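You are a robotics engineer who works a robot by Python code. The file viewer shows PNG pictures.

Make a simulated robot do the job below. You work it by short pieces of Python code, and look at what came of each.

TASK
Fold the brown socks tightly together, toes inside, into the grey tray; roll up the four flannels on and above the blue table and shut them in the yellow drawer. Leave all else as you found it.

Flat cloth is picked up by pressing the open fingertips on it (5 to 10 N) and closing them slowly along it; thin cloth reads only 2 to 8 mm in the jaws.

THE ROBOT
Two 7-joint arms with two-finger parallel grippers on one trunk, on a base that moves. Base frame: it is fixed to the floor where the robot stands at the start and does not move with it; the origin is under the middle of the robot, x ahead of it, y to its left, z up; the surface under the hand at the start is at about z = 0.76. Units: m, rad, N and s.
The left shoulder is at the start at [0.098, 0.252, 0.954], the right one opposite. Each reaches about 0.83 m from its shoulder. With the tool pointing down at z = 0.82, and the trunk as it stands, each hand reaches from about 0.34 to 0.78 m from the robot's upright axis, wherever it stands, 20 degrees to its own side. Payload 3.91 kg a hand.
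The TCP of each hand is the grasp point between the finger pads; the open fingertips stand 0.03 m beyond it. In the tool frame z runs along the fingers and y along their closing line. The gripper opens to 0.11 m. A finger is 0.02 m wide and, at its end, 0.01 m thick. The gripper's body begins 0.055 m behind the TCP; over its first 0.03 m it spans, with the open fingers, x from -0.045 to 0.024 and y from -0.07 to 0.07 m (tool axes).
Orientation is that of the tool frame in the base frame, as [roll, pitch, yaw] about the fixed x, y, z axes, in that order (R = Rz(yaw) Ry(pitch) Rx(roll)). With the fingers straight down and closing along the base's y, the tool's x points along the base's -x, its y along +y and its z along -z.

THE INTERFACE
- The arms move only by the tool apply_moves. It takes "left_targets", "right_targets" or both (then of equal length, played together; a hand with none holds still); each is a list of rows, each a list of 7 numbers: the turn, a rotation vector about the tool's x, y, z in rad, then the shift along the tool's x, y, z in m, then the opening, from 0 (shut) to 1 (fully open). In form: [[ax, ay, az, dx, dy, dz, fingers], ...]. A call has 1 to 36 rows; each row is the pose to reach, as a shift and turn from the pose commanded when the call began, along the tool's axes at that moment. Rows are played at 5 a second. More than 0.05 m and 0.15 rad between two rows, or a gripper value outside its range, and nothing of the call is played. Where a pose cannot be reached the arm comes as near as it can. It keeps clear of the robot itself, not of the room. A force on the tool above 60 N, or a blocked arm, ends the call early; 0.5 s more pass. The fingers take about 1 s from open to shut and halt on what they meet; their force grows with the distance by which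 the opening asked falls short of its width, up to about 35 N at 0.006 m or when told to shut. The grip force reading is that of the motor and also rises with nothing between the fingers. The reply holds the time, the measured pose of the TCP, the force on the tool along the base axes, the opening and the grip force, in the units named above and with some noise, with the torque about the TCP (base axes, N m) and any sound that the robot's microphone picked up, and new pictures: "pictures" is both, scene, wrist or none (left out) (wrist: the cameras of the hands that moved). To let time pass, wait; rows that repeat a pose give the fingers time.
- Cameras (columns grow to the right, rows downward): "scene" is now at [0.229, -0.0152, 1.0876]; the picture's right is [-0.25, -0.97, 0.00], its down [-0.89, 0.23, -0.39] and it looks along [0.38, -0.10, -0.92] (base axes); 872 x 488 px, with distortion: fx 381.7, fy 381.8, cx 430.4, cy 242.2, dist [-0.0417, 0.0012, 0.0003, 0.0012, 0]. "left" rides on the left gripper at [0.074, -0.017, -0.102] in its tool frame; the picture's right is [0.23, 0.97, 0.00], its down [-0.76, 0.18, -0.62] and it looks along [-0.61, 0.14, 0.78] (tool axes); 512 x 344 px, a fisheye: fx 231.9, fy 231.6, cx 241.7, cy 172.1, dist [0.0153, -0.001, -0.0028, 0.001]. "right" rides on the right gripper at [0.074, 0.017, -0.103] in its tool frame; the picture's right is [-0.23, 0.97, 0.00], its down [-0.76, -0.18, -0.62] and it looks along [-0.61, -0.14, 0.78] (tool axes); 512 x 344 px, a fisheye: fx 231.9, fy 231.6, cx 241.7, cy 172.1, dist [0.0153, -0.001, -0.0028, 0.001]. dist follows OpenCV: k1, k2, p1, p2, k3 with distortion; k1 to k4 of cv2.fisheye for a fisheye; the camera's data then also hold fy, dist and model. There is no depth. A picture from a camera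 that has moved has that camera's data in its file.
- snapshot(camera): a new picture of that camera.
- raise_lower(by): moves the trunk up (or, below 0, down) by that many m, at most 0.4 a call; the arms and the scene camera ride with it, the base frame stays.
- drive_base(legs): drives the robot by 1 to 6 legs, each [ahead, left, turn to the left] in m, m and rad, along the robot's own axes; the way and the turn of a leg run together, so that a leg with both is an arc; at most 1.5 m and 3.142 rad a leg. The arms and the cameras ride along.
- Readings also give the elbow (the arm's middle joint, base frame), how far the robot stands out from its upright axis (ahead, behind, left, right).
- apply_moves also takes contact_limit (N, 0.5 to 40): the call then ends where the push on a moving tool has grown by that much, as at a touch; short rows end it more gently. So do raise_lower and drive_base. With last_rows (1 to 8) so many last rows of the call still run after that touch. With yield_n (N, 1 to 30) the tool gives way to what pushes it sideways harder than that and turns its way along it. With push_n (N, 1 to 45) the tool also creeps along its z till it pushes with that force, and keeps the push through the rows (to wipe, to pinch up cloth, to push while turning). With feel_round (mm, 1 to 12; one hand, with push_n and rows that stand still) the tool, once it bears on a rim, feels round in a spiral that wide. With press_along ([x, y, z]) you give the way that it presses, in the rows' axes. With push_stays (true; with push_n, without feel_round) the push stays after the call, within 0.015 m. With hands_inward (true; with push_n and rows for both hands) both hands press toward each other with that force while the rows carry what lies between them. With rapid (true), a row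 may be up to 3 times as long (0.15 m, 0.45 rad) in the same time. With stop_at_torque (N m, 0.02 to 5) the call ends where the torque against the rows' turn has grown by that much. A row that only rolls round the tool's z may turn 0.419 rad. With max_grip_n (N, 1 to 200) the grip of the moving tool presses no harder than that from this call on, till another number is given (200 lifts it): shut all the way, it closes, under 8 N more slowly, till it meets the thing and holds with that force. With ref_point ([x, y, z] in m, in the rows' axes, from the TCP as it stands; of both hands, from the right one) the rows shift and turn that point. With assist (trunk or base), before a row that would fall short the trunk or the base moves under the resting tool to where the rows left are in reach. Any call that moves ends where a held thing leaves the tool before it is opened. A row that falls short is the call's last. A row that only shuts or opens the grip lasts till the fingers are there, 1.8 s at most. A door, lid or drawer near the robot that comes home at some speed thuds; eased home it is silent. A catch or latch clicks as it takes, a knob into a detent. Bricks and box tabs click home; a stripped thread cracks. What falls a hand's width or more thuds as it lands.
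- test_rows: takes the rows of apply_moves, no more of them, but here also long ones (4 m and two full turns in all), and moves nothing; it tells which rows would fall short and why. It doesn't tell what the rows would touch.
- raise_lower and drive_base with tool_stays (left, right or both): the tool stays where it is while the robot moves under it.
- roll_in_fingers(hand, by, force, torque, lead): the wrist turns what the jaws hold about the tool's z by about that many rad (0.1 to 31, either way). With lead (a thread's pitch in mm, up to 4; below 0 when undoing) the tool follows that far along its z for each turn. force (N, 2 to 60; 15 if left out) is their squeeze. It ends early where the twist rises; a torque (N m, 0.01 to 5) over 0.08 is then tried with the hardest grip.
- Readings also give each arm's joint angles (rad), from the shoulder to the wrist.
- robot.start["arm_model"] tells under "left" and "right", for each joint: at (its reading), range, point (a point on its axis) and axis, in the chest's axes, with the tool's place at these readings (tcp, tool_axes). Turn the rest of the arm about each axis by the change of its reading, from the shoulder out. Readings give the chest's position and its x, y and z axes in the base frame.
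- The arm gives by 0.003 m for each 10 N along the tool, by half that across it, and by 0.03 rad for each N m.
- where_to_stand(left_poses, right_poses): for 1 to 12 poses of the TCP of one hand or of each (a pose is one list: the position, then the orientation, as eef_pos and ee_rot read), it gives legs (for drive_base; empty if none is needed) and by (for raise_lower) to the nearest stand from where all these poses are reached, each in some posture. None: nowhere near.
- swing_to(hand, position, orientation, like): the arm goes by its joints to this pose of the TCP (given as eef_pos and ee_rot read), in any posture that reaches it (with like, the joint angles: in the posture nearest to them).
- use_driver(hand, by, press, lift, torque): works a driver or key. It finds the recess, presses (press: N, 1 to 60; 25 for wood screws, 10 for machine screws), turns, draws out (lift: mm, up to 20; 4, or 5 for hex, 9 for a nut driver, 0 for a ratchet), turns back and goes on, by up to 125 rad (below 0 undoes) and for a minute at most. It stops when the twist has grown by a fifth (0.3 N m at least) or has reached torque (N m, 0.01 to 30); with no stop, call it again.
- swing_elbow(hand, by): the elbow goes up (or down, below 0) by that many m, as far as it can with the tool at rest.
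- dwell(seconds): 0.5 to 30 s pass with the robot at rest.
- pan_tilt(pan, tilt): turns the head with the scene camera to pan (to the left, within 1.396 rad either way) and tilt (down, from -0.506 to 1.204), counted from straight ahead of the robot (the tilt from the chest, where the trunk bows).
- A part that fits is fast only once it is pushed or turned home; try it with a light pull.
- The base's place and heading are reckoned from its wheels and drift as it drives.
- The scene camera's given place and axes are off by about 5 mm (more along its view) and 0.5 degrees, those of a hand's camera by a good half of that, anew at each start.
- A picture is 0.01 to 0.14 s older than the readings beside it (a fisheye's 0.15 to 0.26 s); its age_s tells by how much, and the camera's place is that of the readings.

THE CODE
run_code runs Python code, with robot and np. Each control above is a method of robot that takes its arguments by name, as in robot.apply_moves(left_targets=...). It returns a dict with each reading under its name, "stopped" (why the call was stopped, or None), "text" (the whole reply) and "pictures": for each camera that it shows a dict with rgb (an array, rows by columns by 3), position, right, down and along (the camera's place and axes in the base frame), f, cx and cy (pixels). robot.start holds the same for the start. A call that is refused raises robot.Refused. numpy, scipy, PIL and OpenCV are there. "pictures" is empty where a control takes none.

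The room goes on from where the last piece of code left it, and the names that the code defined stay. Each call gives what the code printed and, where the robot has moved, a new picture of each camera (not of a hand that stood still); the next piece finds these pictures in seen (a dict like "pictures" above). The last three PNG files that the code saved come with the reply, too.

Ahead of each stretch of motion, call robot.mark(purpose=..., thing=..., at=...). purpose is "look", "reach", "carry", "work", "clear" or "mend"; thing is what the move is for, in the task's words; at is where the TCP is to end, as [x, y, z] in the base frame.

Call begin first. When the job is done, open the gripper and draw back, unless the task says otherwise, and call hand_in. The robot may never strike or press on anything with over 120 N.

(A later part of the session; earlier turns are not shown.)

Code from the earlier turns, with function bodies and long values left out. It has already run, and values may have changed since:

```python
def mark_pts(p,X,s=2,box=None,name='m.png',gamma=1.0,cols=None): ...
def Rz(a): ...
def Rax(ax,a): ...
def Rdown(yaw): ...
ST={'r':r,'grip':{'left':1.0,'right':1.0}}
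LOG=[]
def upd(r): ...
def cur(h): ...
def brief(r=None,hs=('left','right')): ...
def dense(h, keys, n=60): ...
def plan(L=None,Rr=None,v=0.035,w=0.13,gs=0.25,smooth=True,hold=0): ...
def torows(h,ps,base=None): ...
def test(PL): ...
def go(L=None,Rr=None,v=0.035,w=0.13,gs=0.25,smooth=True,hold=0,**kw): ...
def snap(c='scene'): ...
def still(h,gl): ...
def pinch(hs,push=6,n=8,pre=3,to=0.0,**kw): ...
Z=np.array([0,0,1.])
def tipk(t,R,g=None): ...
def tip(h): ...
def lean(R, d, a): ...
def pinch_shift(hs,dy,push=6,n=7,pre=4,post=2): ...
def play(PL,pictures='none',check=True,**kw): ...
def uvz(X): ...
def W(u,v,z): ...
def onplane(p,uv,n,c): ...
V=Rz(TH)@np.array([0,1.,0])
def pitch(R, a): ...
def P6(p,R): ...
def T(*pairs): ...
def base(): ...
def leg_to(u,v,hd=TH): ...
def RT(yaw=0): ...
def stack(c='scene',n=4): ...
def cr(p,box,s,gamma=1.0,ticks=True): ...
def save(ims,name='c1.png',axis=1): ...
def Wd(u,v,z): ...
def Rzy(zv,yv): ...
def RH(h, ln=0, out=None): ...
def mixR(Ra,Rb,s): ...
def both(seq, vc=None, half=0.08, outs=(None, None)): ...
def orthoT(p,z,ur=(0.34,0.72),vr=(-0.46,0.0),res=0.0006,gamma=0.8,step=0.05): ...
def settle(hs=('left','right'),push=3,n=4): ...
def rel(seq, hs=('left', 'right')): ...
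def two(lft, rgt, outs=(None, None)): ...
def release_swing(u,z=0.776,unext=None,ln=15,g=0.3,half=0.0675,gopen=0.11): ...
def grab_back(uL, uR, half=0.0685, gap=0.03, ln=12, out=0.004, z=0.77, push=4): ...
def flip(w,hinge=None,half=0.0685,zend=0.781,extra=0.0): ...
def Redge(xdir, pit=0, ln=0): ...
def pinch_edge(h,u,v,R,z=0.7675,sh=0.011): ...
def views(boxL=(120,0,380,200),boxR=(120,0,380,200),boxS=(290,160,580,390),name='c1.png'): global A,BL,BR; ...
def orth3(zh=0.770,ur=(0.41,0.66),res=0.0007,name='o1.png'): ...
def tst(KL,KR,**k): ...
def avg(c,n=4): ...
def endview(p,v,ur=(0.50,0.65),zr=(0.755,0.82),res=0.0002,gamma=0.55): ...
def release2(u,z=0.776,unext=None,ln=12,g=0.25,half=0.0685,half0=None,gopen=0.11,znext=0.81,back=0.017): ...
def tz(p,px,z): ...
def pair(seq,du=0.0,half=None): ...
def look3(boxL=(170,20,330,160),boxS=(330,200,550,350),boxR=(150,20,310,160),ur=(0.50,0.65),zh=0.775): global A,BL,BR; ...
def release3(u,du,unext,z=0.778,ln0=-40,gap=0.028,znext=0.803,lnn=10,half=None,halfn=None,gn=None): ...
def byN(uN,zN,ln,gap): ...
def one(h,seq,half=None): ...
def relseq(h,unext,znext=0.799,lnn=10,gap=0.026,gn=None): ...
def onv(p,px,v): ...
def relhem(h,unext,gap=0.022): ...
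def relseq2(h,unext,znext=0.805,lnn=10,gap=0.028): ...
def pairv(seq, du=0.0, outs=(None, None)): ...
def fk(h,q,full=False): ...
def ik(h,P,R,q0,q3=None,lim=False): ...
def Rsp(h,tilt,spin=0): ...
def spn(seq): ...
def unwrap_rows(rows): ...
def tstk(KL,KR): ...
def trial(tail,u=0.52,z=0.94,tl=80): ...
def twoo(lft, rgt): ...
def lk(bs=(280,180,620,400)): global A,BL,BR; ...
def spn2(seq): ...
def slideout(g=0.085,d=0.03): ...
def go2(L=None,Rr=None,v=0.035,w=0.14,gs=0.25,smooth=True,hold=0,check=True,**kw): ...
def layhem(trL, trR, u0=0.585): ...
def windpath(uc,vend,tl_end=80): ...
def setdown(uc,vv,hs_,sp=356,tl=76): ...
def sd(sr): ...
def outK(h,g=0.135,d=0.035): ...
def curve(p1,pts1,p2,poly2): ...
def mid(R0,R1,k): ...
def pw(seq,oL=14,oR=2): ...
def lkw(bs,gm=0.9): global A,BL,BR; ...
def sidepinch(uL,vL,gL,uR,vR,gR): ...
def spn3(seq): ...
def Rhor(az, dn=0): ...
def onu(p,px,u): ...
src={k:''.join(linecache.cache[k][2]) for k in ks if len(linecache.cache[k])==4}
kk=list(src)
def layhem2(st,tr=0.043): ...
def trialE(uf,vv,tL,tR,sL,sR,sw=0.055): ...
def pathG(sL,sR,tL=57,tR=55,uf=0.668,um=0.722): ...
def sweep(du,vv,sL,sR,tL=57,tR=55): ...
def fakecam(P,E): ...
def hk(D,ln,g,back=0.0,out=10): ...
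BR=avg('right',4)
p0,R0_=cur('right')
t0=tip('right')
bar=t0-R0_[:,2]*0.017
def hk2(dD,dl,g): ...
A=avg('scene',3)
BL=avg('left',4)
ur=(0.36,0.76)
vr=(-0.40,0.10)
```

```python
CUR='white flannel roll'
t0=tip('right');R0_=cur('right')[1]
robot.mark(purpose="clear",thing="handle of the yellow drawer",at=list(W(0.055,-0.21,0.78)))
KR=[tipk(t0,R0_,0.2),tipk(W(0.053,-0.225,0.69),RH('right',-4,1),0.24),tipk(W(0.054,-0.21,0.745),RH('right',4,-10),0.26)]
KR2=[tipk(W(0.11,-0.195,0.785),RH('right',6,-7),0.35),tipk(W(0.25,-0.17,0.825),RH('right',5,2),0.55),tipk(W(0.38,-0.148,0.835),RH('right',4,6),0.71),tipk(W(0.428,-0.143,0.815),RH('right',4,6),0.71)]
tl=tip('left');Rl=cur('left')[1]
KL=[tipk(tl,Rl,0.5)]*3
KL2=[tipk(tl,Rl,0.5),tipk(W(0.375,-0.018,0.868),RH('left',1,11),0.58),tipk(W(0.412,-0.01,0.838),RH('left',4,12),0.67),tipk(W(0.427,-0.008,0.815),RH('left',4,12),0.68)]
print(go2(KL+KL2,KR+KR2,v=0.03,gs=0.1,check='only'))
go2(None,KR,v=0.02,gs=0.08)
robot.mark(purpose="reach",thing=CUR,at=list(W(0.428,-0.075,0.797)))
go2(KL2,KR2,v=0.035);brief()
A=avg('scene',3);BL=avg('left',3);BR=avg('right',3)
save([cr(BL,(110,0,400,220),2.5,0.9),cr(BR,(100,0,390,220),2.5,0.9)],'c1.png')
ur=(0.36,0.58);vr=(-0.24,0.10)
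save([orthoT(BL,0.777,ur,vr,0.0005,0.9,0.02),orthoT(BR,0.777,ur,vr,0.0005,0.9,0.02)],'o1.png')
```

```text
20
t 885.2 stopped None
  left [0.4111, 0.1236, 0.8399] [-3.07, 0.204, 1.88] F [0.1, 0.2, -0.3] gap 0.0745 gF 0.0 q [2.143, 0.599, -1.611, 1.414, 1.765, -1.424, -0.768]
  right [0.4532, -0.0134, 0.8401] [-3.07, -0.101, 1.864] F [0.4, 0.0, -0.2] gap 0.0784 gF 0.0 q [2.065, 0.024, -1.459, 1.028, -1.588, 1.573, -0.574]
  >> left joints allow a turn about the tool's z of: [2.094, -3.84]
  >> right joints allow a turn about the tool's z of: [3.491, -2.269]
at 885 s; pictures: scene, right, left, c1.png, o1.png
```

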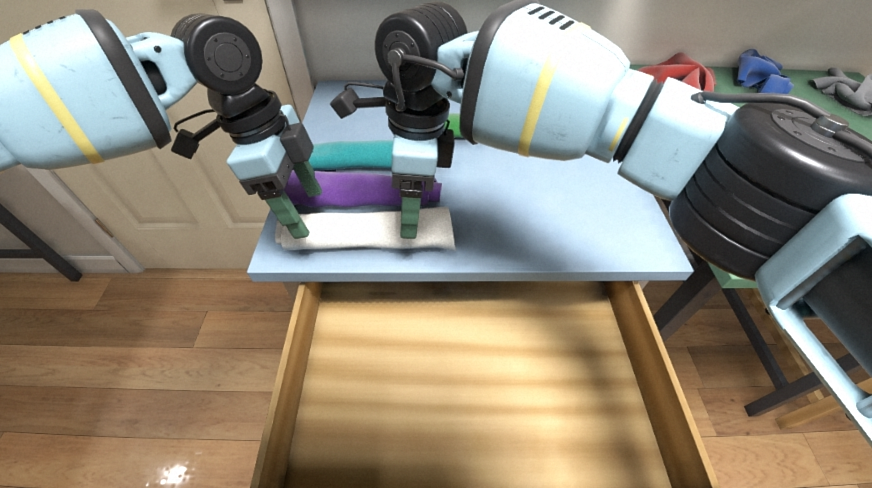

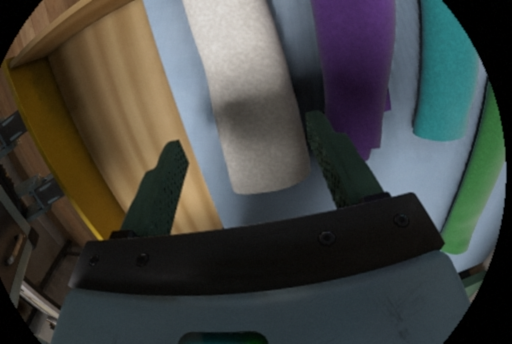

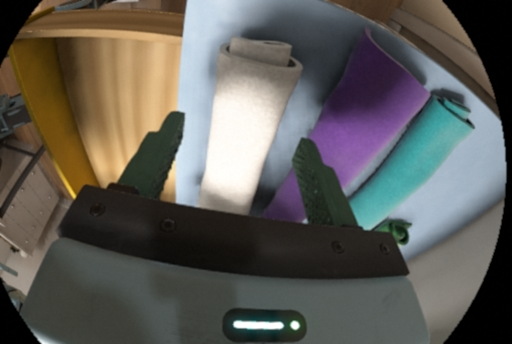

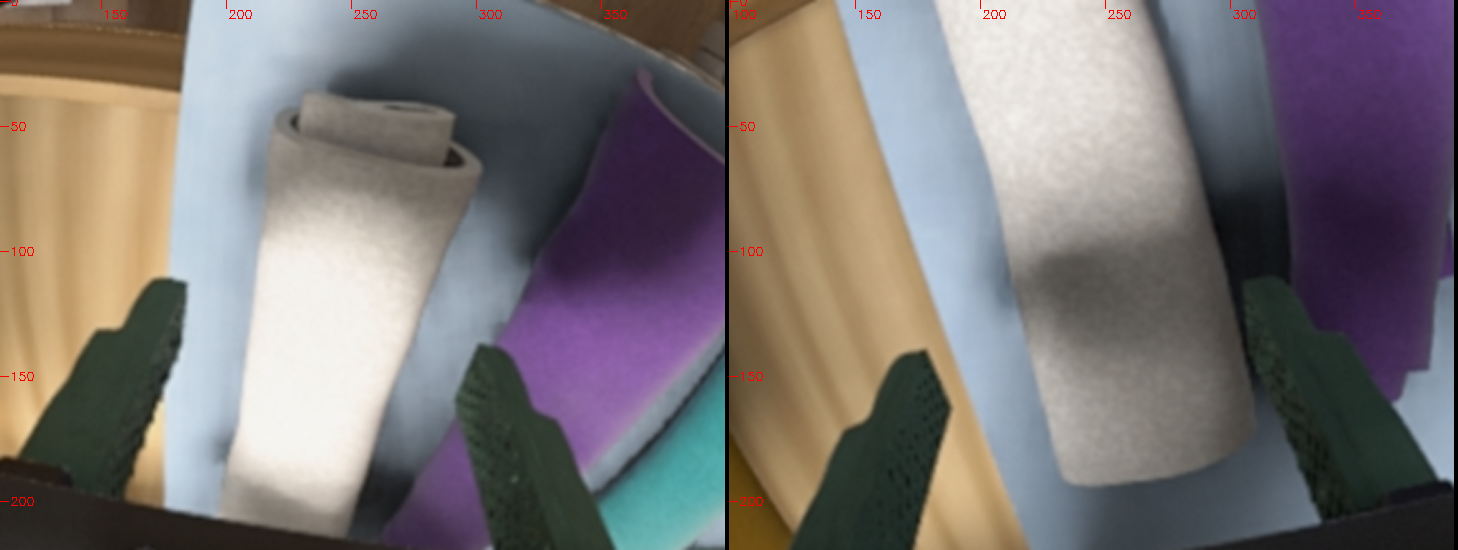

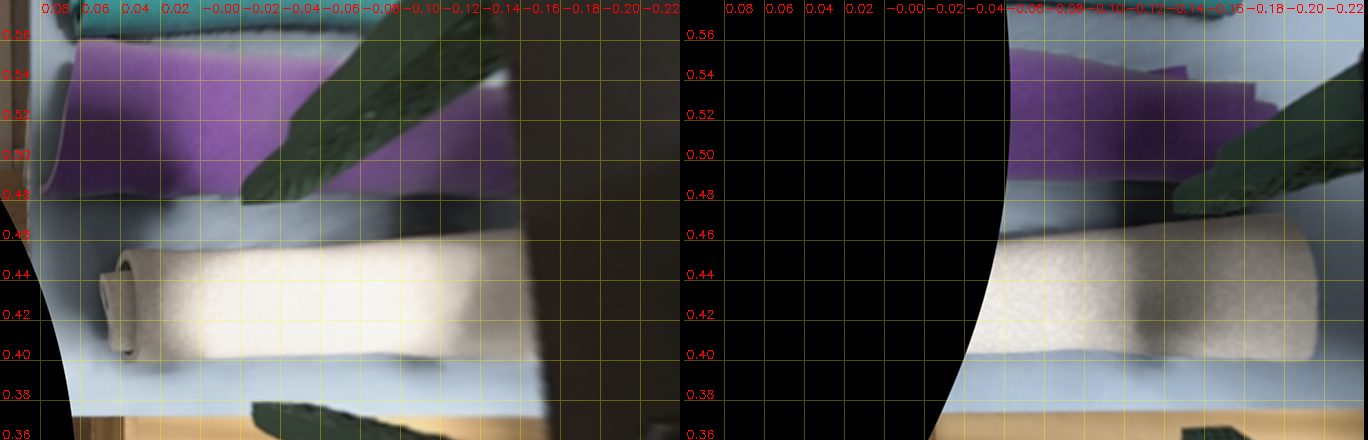

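```python
def straddle(L,R,ln,outs,fN=5,zt=0.7645,gend=0.0):
    # L,R: (u,v,opening)
    K={}
    for h,(u,v,o),ot in(('left',L,outs[0]),('right',R,outs[1])):
        Rh=RH(h,ln,ot);dzz=abs(np.sin(np.radians(ln)))*(o/2+0.005)
        K[h]=[tipk(W(u,v,zt+dzz+0.022),Rh,o/0.11),tipk(W(u,v,zt+dzz),Rh,o/0.11),tipk(W(u,v,zt+abs(np.sin(np.radians(ln)))*0.013),Rh,0.15)]
    robot.mark(purpose="reach",thing=CUR,at=list(W((L[0]+R[0])/2,(L[1]+R[1])/2,zt+0.03)))
    go2(K['left'][:2],K['right'][:2],v=0.014)
    print('down',ST['r']['left_contact_force'],ST['r']['right_contact_force'])
    return K
K=straddle((0.428,-0.012,0.074),(0.4335,-0.146,0.079),4,(12,6))
go2(K['left'][2:],K['right'][2:],v=0.014,gs=0.06,hold=1);brief()
lkw((230,150,520,320),0.8)
```

```text
down [0.2, 0.2, -0.2] [0.5, 0.1, -0.1]
t 891.0 stopped None
  left [0.4124, 0.1188, 0.7917] [-3.074, 0.208, 1.885] F [0.1, -0.4, 2.1] gap 0.0179 gF 8.3 q [2.079, 0.579, -1.648, 1.396, 1.724, -1.337, -0.773]
  right [0.4596, -0.0145, 0.7915] [-3.072, -0.113, 1.854] F [0.2, 0.5, 1.9] gap 0.0182 gF 11.3 q [1.995, 0.023, -1.489, 0.988, -1.625, 1.494, -0.607]
  >> left joints allow a turn about the tool's z of: [2.094, -3.84]
  >> right joints allow a turn about the tool's z of: [3.665, -2.269]
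at 891 s; pictures: scene, right, left, c1.png, a.png
```

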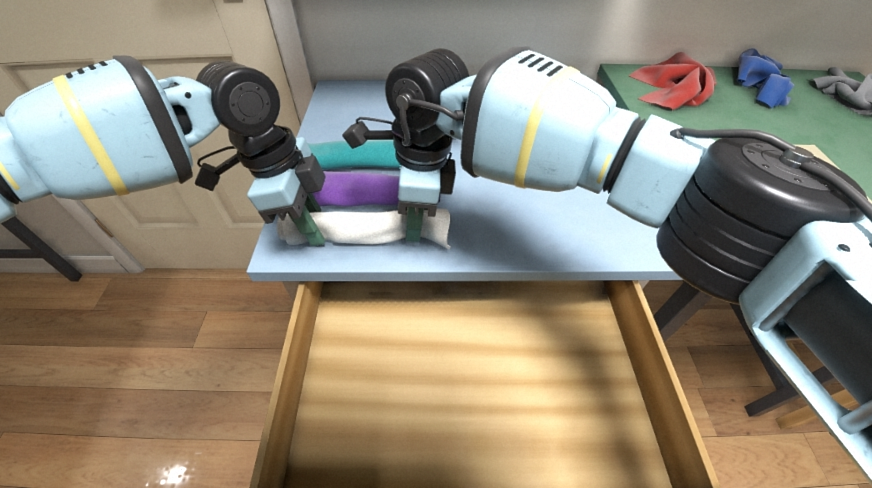

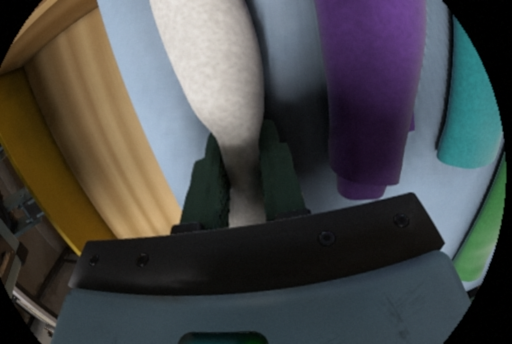

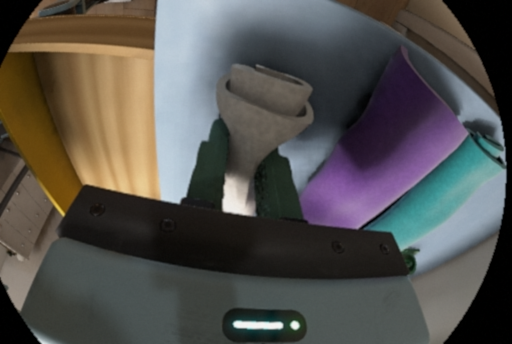

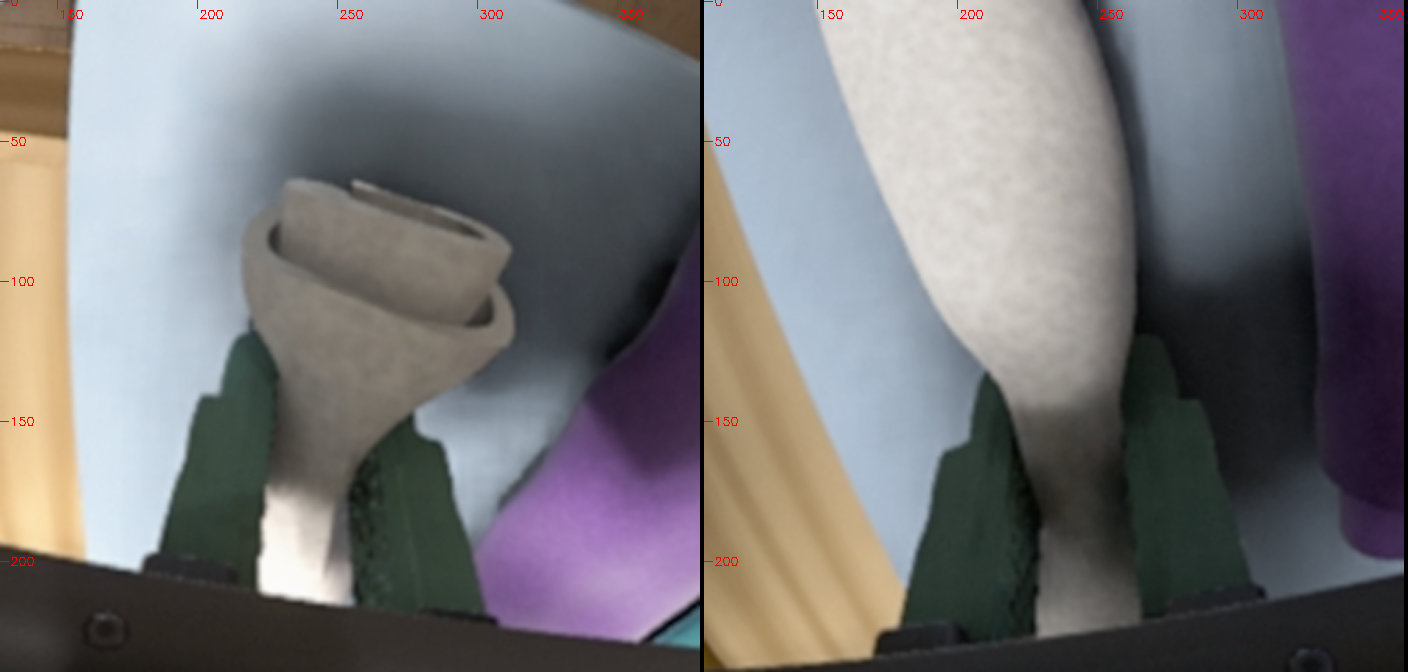

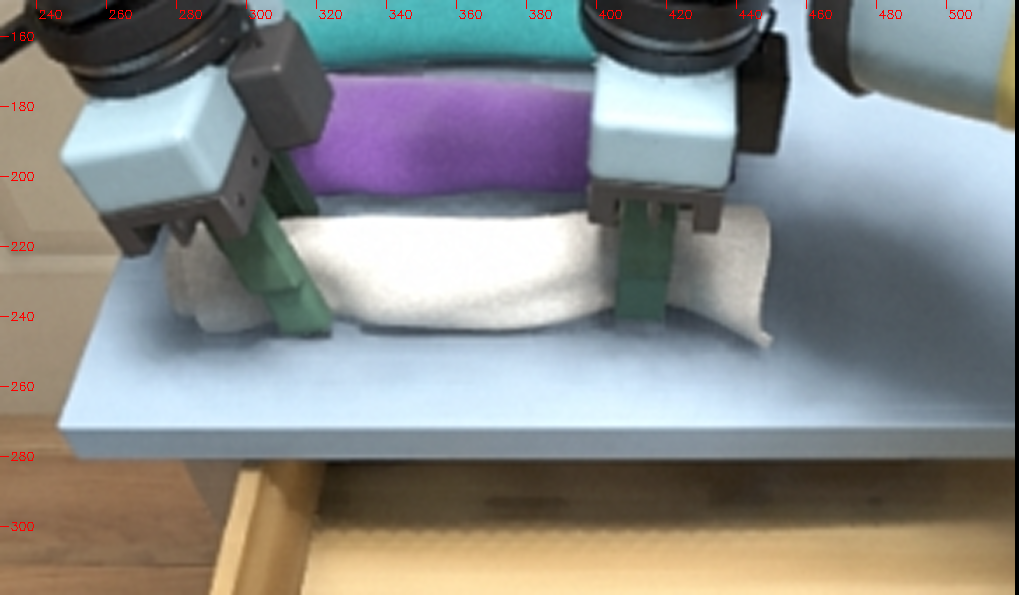

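```python
def carry(rows,vL,vR,outs,g=0.15,du=0.0):
    # rows: (u,dv,z,lean[,grip])
    return two([(r[0],vL+r[1],r[2],r[3],r[4] if len(r)>4 else g) for r in rows],[(r[0]+du,vR+r[1],r[2],r[3],r[4] if len(r)>4 else g) for r in rows],outs)
KL,KR=carry([(0.426,0,0.79,3),(0.395,-0.04,0.808,-5),(0.345,-0.14,0.80,-15),(0.325,-0.225,0.76,-24),(0.33,-0.25,0.69,-29)],-0.012,-0.146,(12,6),du=0.003)
robot.mark(purpose="carry",thing=CUR,at=list(W(0.295,-0.33,0.68)))
go2(KL,KR,v=0.024,w=0.1);brief()
lkw((400,200,720,420),0.8)
```

```text
t 895.5 stopped None
  left [0.3787, -0.1526, 0.7125] [2.628, 0.183, 1.763] F [0.6, -0.2, -0.3] gap 0.0171 gF 5.2 q [1.977, 0.077, -1.906, 1.74, 0.757, -1.176, 0.307]
  right [0.4248, -0.2879, 0.7143] [2.637, -0.087, 1.92] F [-0.8, 0.4, -0.2] gap 0.0176 gF 6.8 q [1.782, 0.995, -1.698, 2.169, -2.485, 1.103, -0.188]
  >> left joints allow a turn about the tool's z of: [1.92, -3.84]
  >> right joints allow a turn about the tool's z of: [4.189, -3.316]
at 896 s; pictures: scene, right, left, c1.png, a.png
```

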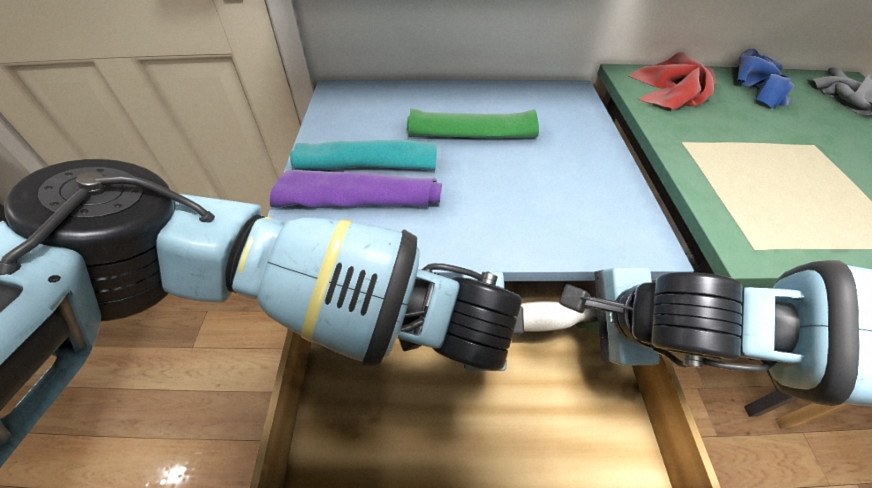

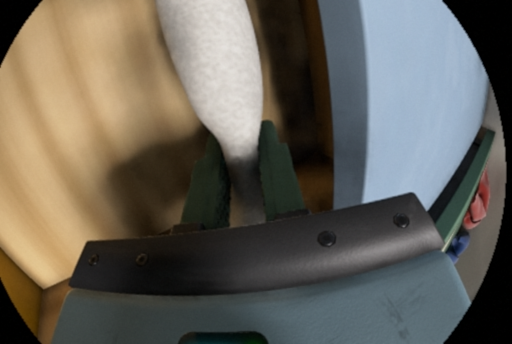

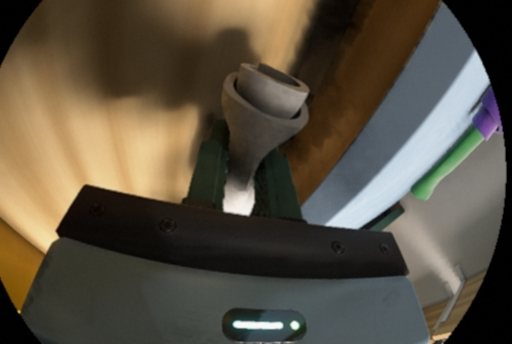

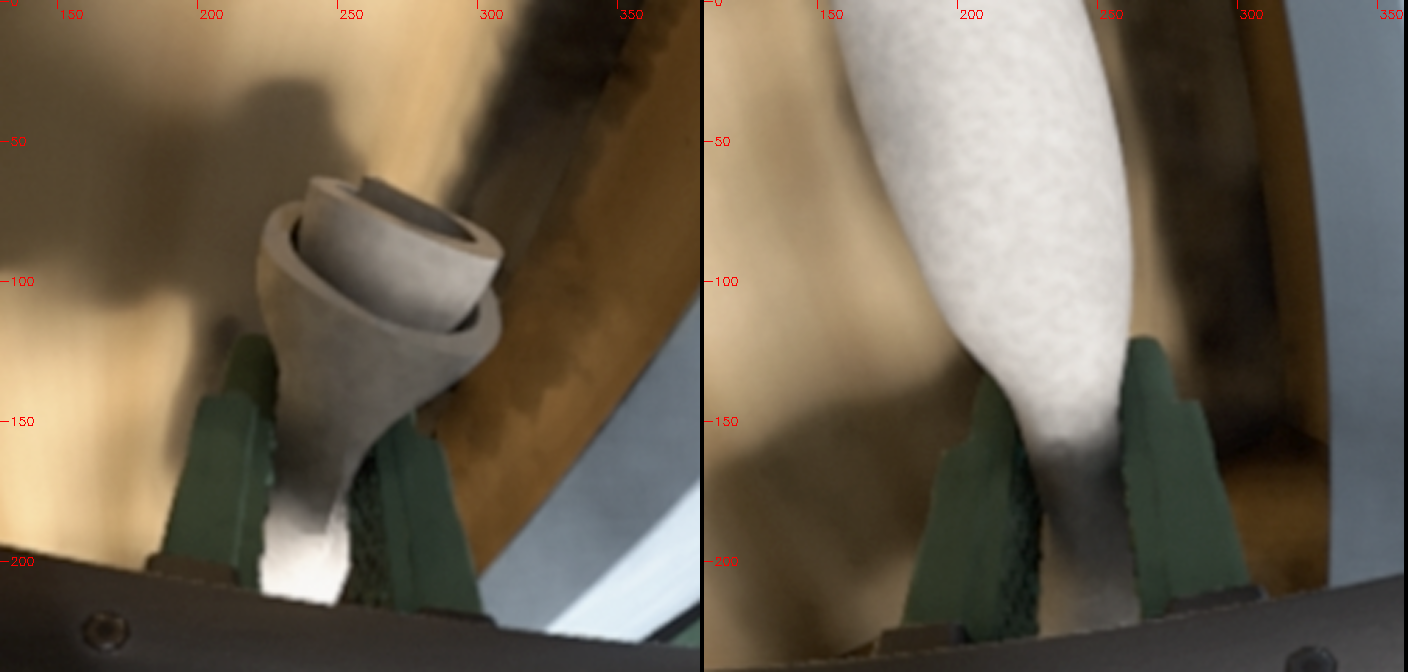

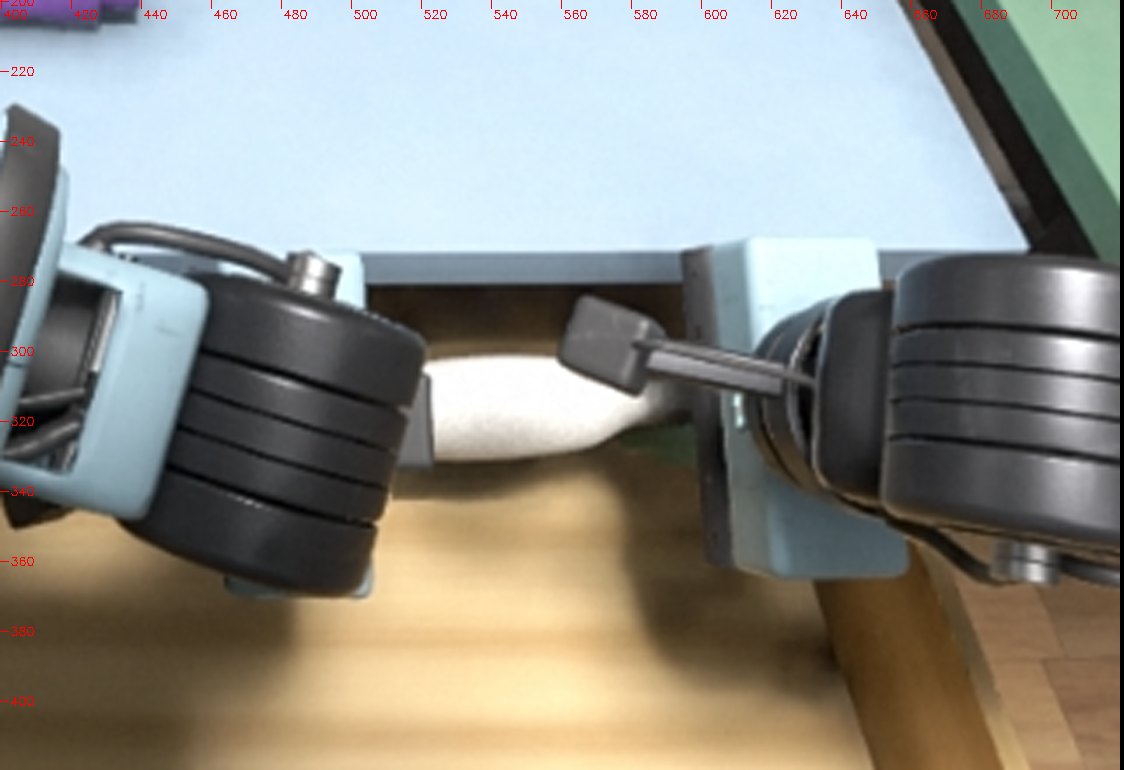

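```python
KL,KR=carry([(0.331,-0.253,0.670,-30),(0.317,-0.253,0.659,-30),(0.297,-0.253,0.654,-30)],-0.012,-0.146,(12,6),du=0.002)
robot.mark(purpose="carry",thing=CUR,at=list(W(0.282,-0.332,0.68)))
r=go(KL,KR,v=0.008,contact_limit=4);brief();print(uvz(tip('left')),uvz(tip('right')))
lkw((400,240,720,420),0.7)
```

```text
t 898.8 stopped stopped in row 9 (left hand): the force on the tool changed by as much as was asked; the commanded pose now lies on the row's line, as far along as the tool got
  left [0.3577, -0.1621, 0.6786] [2.613, 0.182, 1.763] F [-2.0, 0.9, 2.9] gap 0.0171 gF 4.6 q [1.906, 0.047, -1.96, 1.737, 0.649, -1.192, 0.384]
  right [0.3994, -0.2978, 0.6779] [2.613, -0.087, 1.922] F [-0.6, 0.4, -0.1] gap 0.0174 gF 6.8 q [1.681, 1.007, -1.747, 2.189, -2.67, 1.07, -0.094]
  >> left joints allow a turn about the tool's z of: [1.745, -3.84]
  >> right joints allow a turn about the tool's z of: [4.014, -3.491]
  >> stopped in row 9 (left hand): the force on the tool changed by as much as was asked; the commanded pose now lies on the row's line, as far along as the tool got
[ 0.3073 -0.265   0.6565] [ 0.3079 -0.3989  0.6555]
at 899 s; pictures: scene, right, left, c1.png, a.png
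```

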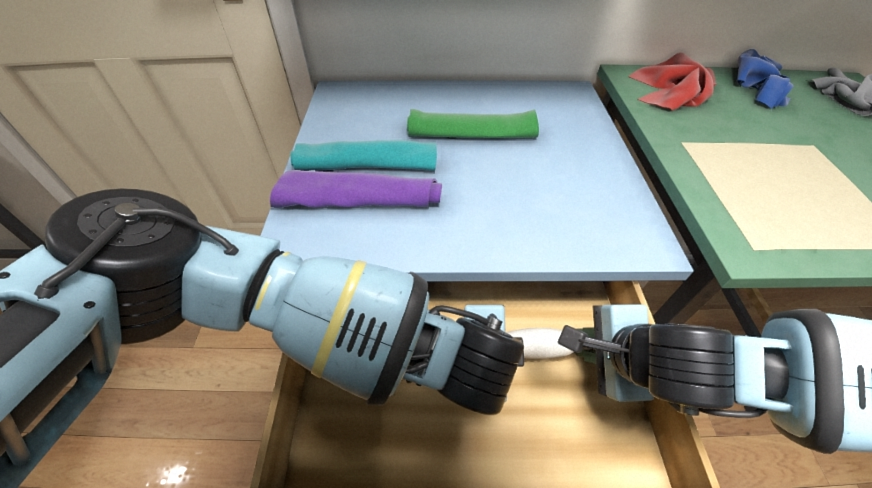

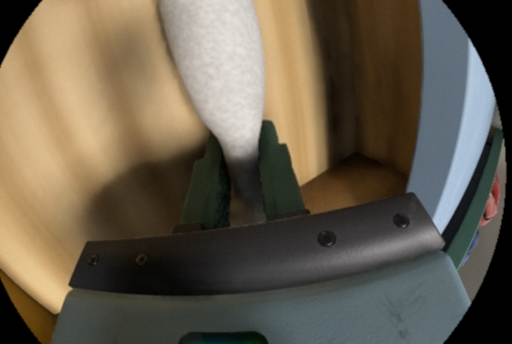

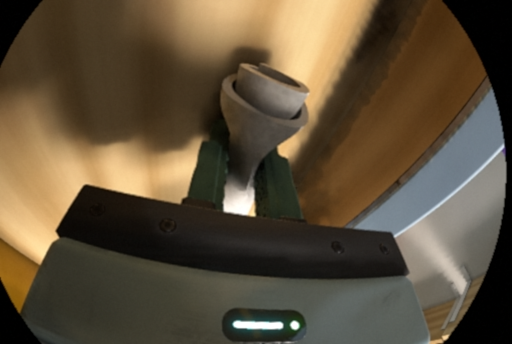

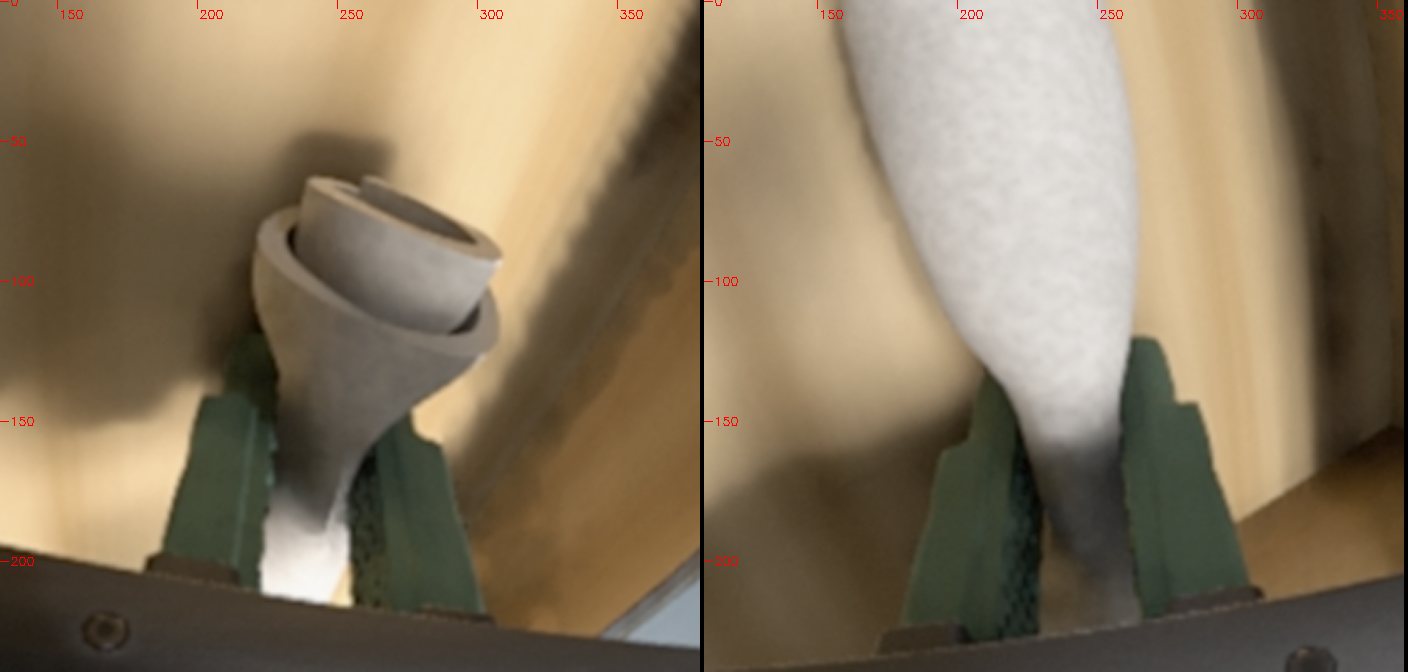

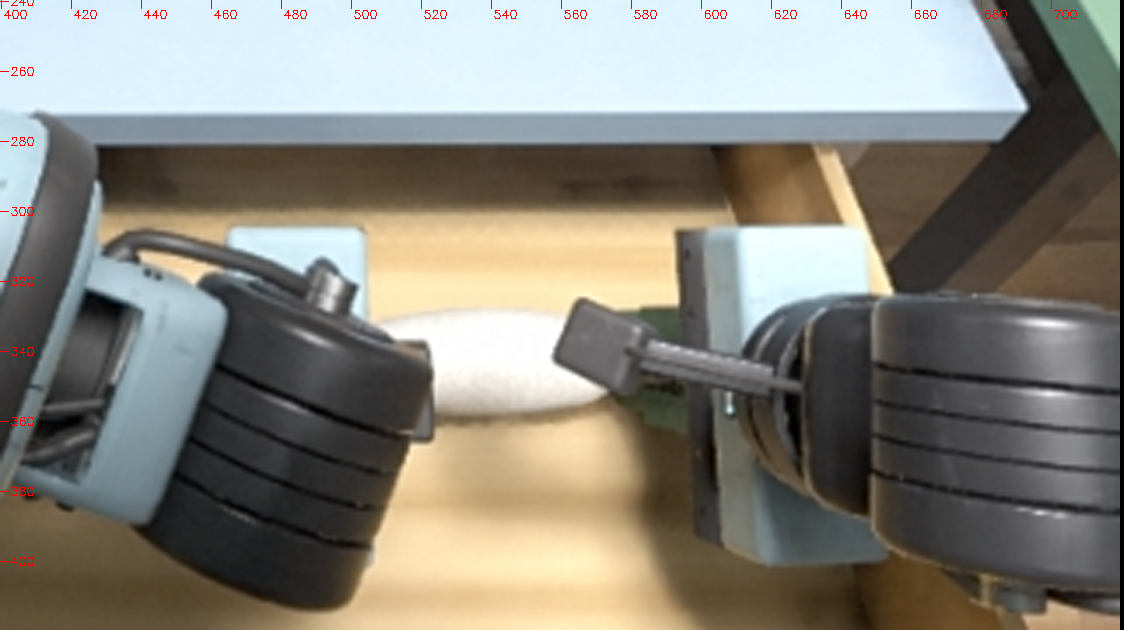

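```python
KL,KR=carry([(0.298,-0.253,0.6585,-30,0.15),(0.293,-0.253,0.6635,-26,0.38),(0.289,-0.253,0.666,-20,0.64),(0.283,-0.25,0.69,-17,0.66),(0.283,-0.235,0.745,-12,0.68)],-0.012,-0.146,(12,6),du=0.001)
robot.mark(purpose="clear",thing=CUR,at=list(W(0.283,-0.314,0.775)))
go2(KL,KR,v=0.016,gs=0.06,w=0.1);brief()
A=avg('scene',3);BL=avg('left',3);BR=avg('right',3)
save([cr(BL,(150,30,350,220),3.5,0.7),cr(BR,(130,0,380,220),3,0.7)],'c1.png')
ur=(0.20,0.40);vr=(-0.50,-0.16)
save([orthoT(BL,0.66,ur,vr,0.0005,0.7,0.02),orthoT(BR,0.66,ur,vr,0.0005,0.7,0.02)],'o1.png')
```

```text
t 902.3 stopped None
  left [0.3377, -0.1493, 0.7679] [2.925, 0.208, 1.825] F [0.4, 0.3, -0.5] gap 0.075 gF 0.1 q [2.032, 0.166, -1.733, 1.84, 1.159, -1.25, 0.162]
  right [0.3798, -0.2853, 0.7704] [2.93, -0.108, 1.888] F [-0.1, 0.3, -0.1] gap 0.0742 gF 0.1 q [1.939, 0.983, -1.634, 2.236, -1.986, 1.29, -0.278]
  >> left joints allow a turn about the tool's z of: [3.316, -3.665]
  >> right joints allow a turn about the tool's z of: [3.316, -2.793]
at 902 s; pictures: scene, right, left, c1.png, o1.png
```

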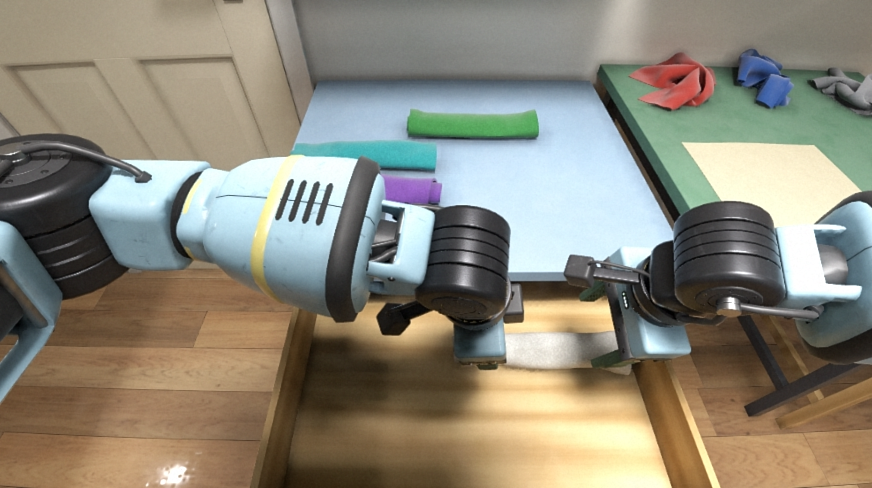

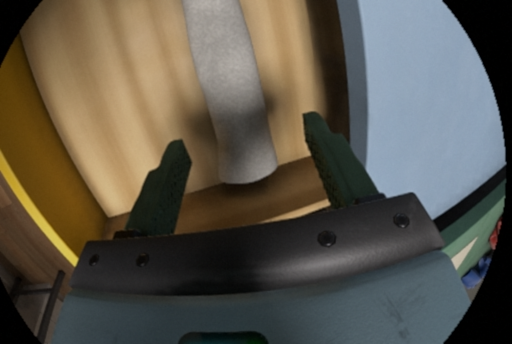

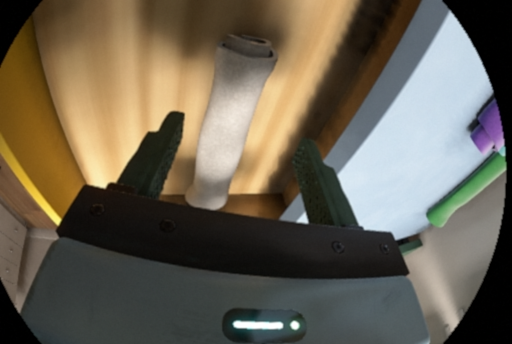

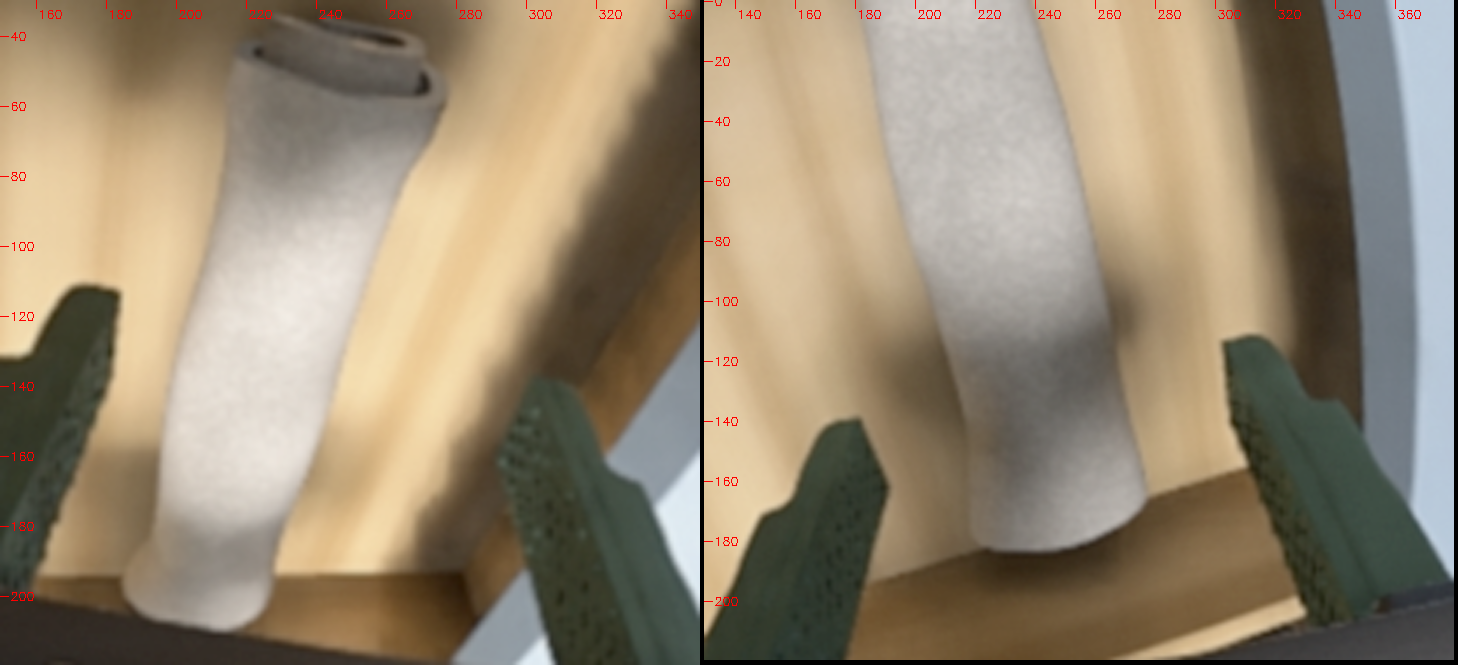

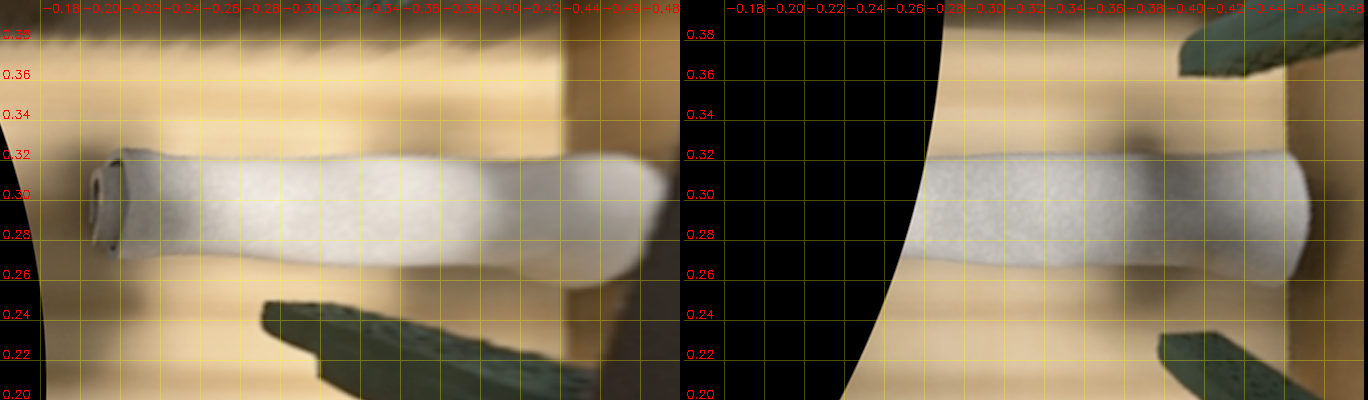

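```python
CUR='purple flannel roll'
KL=[tipk(W(0.31,-0.19,0.80),RH('left',-10,10),0.7),tipk(W(0.41,-0.06,0.835),RH('left',-8,5),0.72),tipk(W(0.49,0.005,0.832),RH('left',-7,2),0.73),tipk(W(0.514,0.010,0.815),RH('left',-7,2),0.73)]
KR=[tipk(W(0.31,-0.322,0.80),RH('right',-10,9),0.68),tipk(W(0.41,-0.19,0.835),RH('right',-8,14),0.66),tipk(W(0.49,-0.122,0.832),RH('right',-7,16),0.65),tipk(W(0.513,-0.117,0.815),RH('right',-7,16),0.65)]
print(tstk(KL+[tipk(W(0.52,0.01,0.766),RH('left',-7,2),0.7)],KR+[tipk(W(0.52,-0.117,0.766),RH('right',-7,16),0.6)]))
robot.mark(purpose="reach",thing=CUR,at=list(W(0.518,-0.053,0.797)))
go2(KL,KR,v=0.035);brief()
A=avg('scene',3);BL=avg('left',3);BR=avg('right',3)
save([cr(BL,(110,0,400,220),2.5,0.7),cr(BR,(100,0,390,220),2.5,0.7)],'c1.png')
ur=(0.45,0.66);vr=(-0.23,0.10)
save([orthoT(BL,0.777,ur,vr,0.0005,0.7,0.02),orthoT(BR,0.777,ur,vr,0.0005,0.7,0.02)],'o1.png')
```

```text
every row is in reach
t 905.5 stopped None
  left [0.4854, 0.1598, 0.8419] [3.02, 0.035, 1.862] F [0.4, 0.1, -0.3] gap 0.0809 gF 0.0 q [2.168, 0.436, -1.644, 1.131, 1.56, -1.4, -0.874]
  right [0.5228, 0.0301, 0.8381] [3.021, -0.274, 1.901] F [0.1, 0.0, -0.1] gap 0.0711 gF 0.1 q [2.065, -0.087, -1.443, 0.689, -1.607, 1.316, -0.834]
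  >> left joints allow a turn about the tool's z of: [2.094, -3.84]
  >> right joints allow a turn about the tool's z of: [3.84, -2.094]
at 905 s; pictures: scene, right, left, c1.png, o1.png
```

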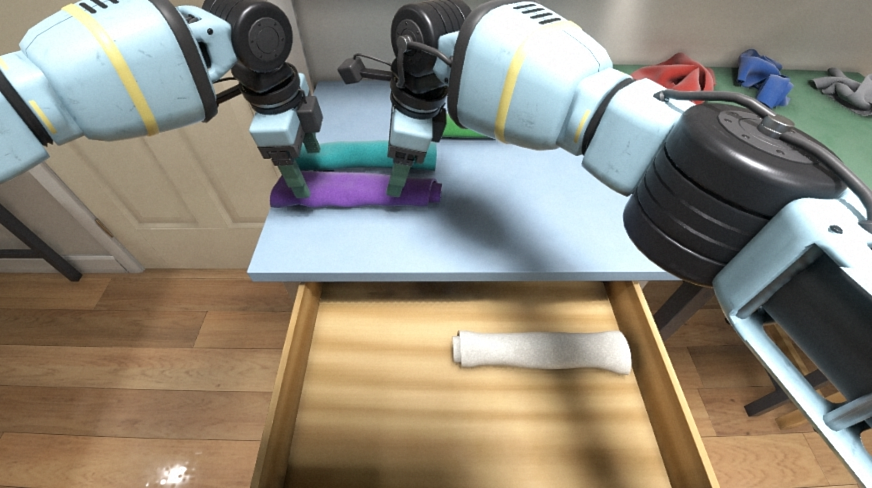

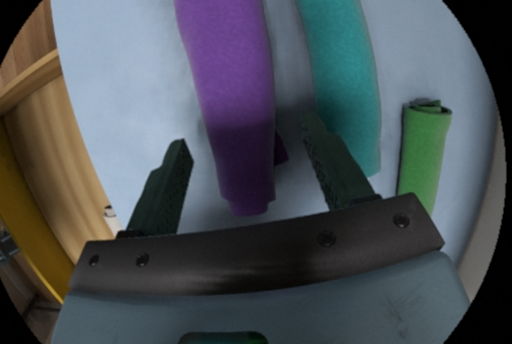

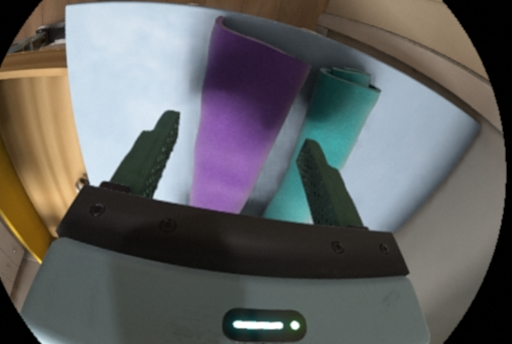

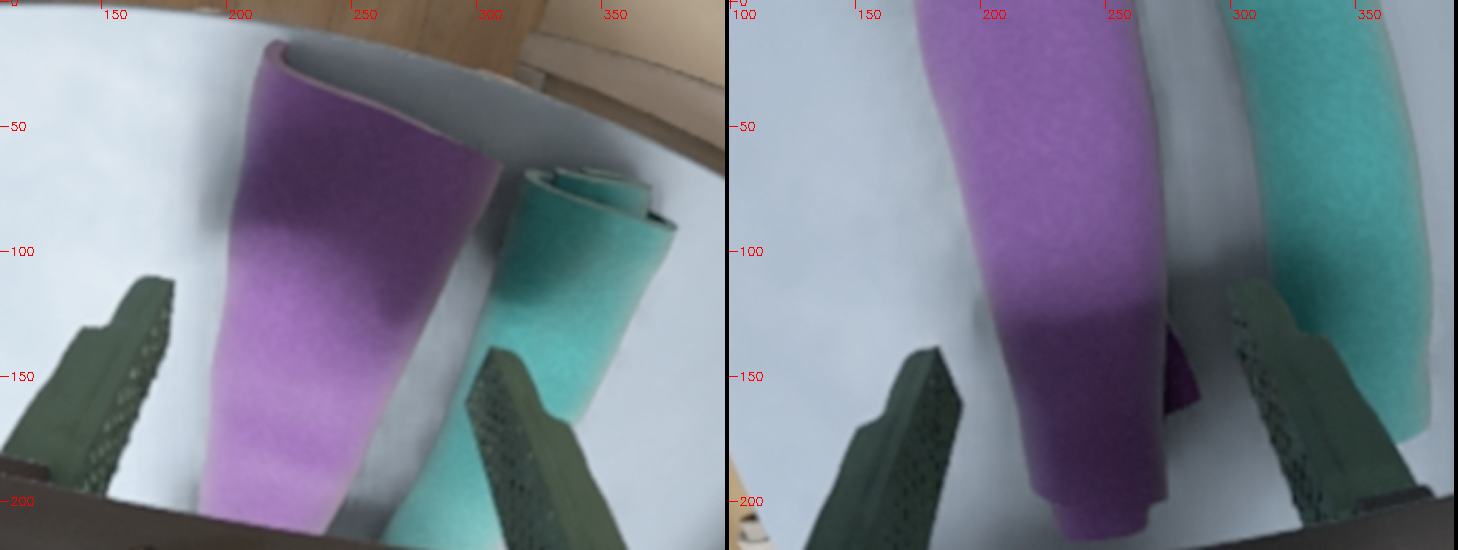

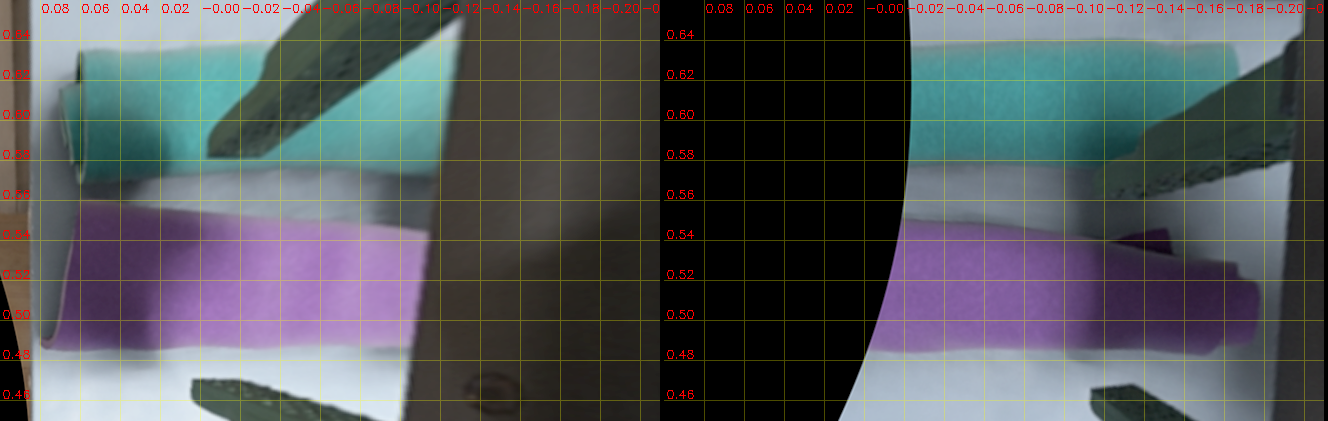

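```python
K=straddle((0.5185,0.012,0.081),(0.515,-0.117,0.074),-6,(2,16),zt=0.765)
go2(K['left'][2:],K['right'][2:],v=0.014,gs=0.06,hold=1);brief()
lk((230,110,520,280))
```

```text
down [0.3, 0.2, -0.5] [0.1, 0.4, 0.0]
t 916.5 stopped None
  left [0.4889, 0.1625, 0.7933] [3.035, 0.03, 1.862] F [0.4, -0.5, 2.2] gap 0.0182 gF 12.2 q [2.082, 0.405, -1.644, 1.056, 1.522, -1.347, -0.911]
  right [0.5261, 0.0314, 0.7927] [3.025, -0.288, 1.901] F [0.0, 0.4, 3.4] gap 0.0182 gF 7.0 q [1.995, -0.124, -1.454, 0.592, -1.616, 1.248, -0.906]
  >> left joints allow a turn about the tool's z of: [2.094, -3.84]
  >> right joints allow a turn about the tool's z of: [3.84, -2.094]
at 917 s; pictures: scene, right, left, c1.png, a.png
```

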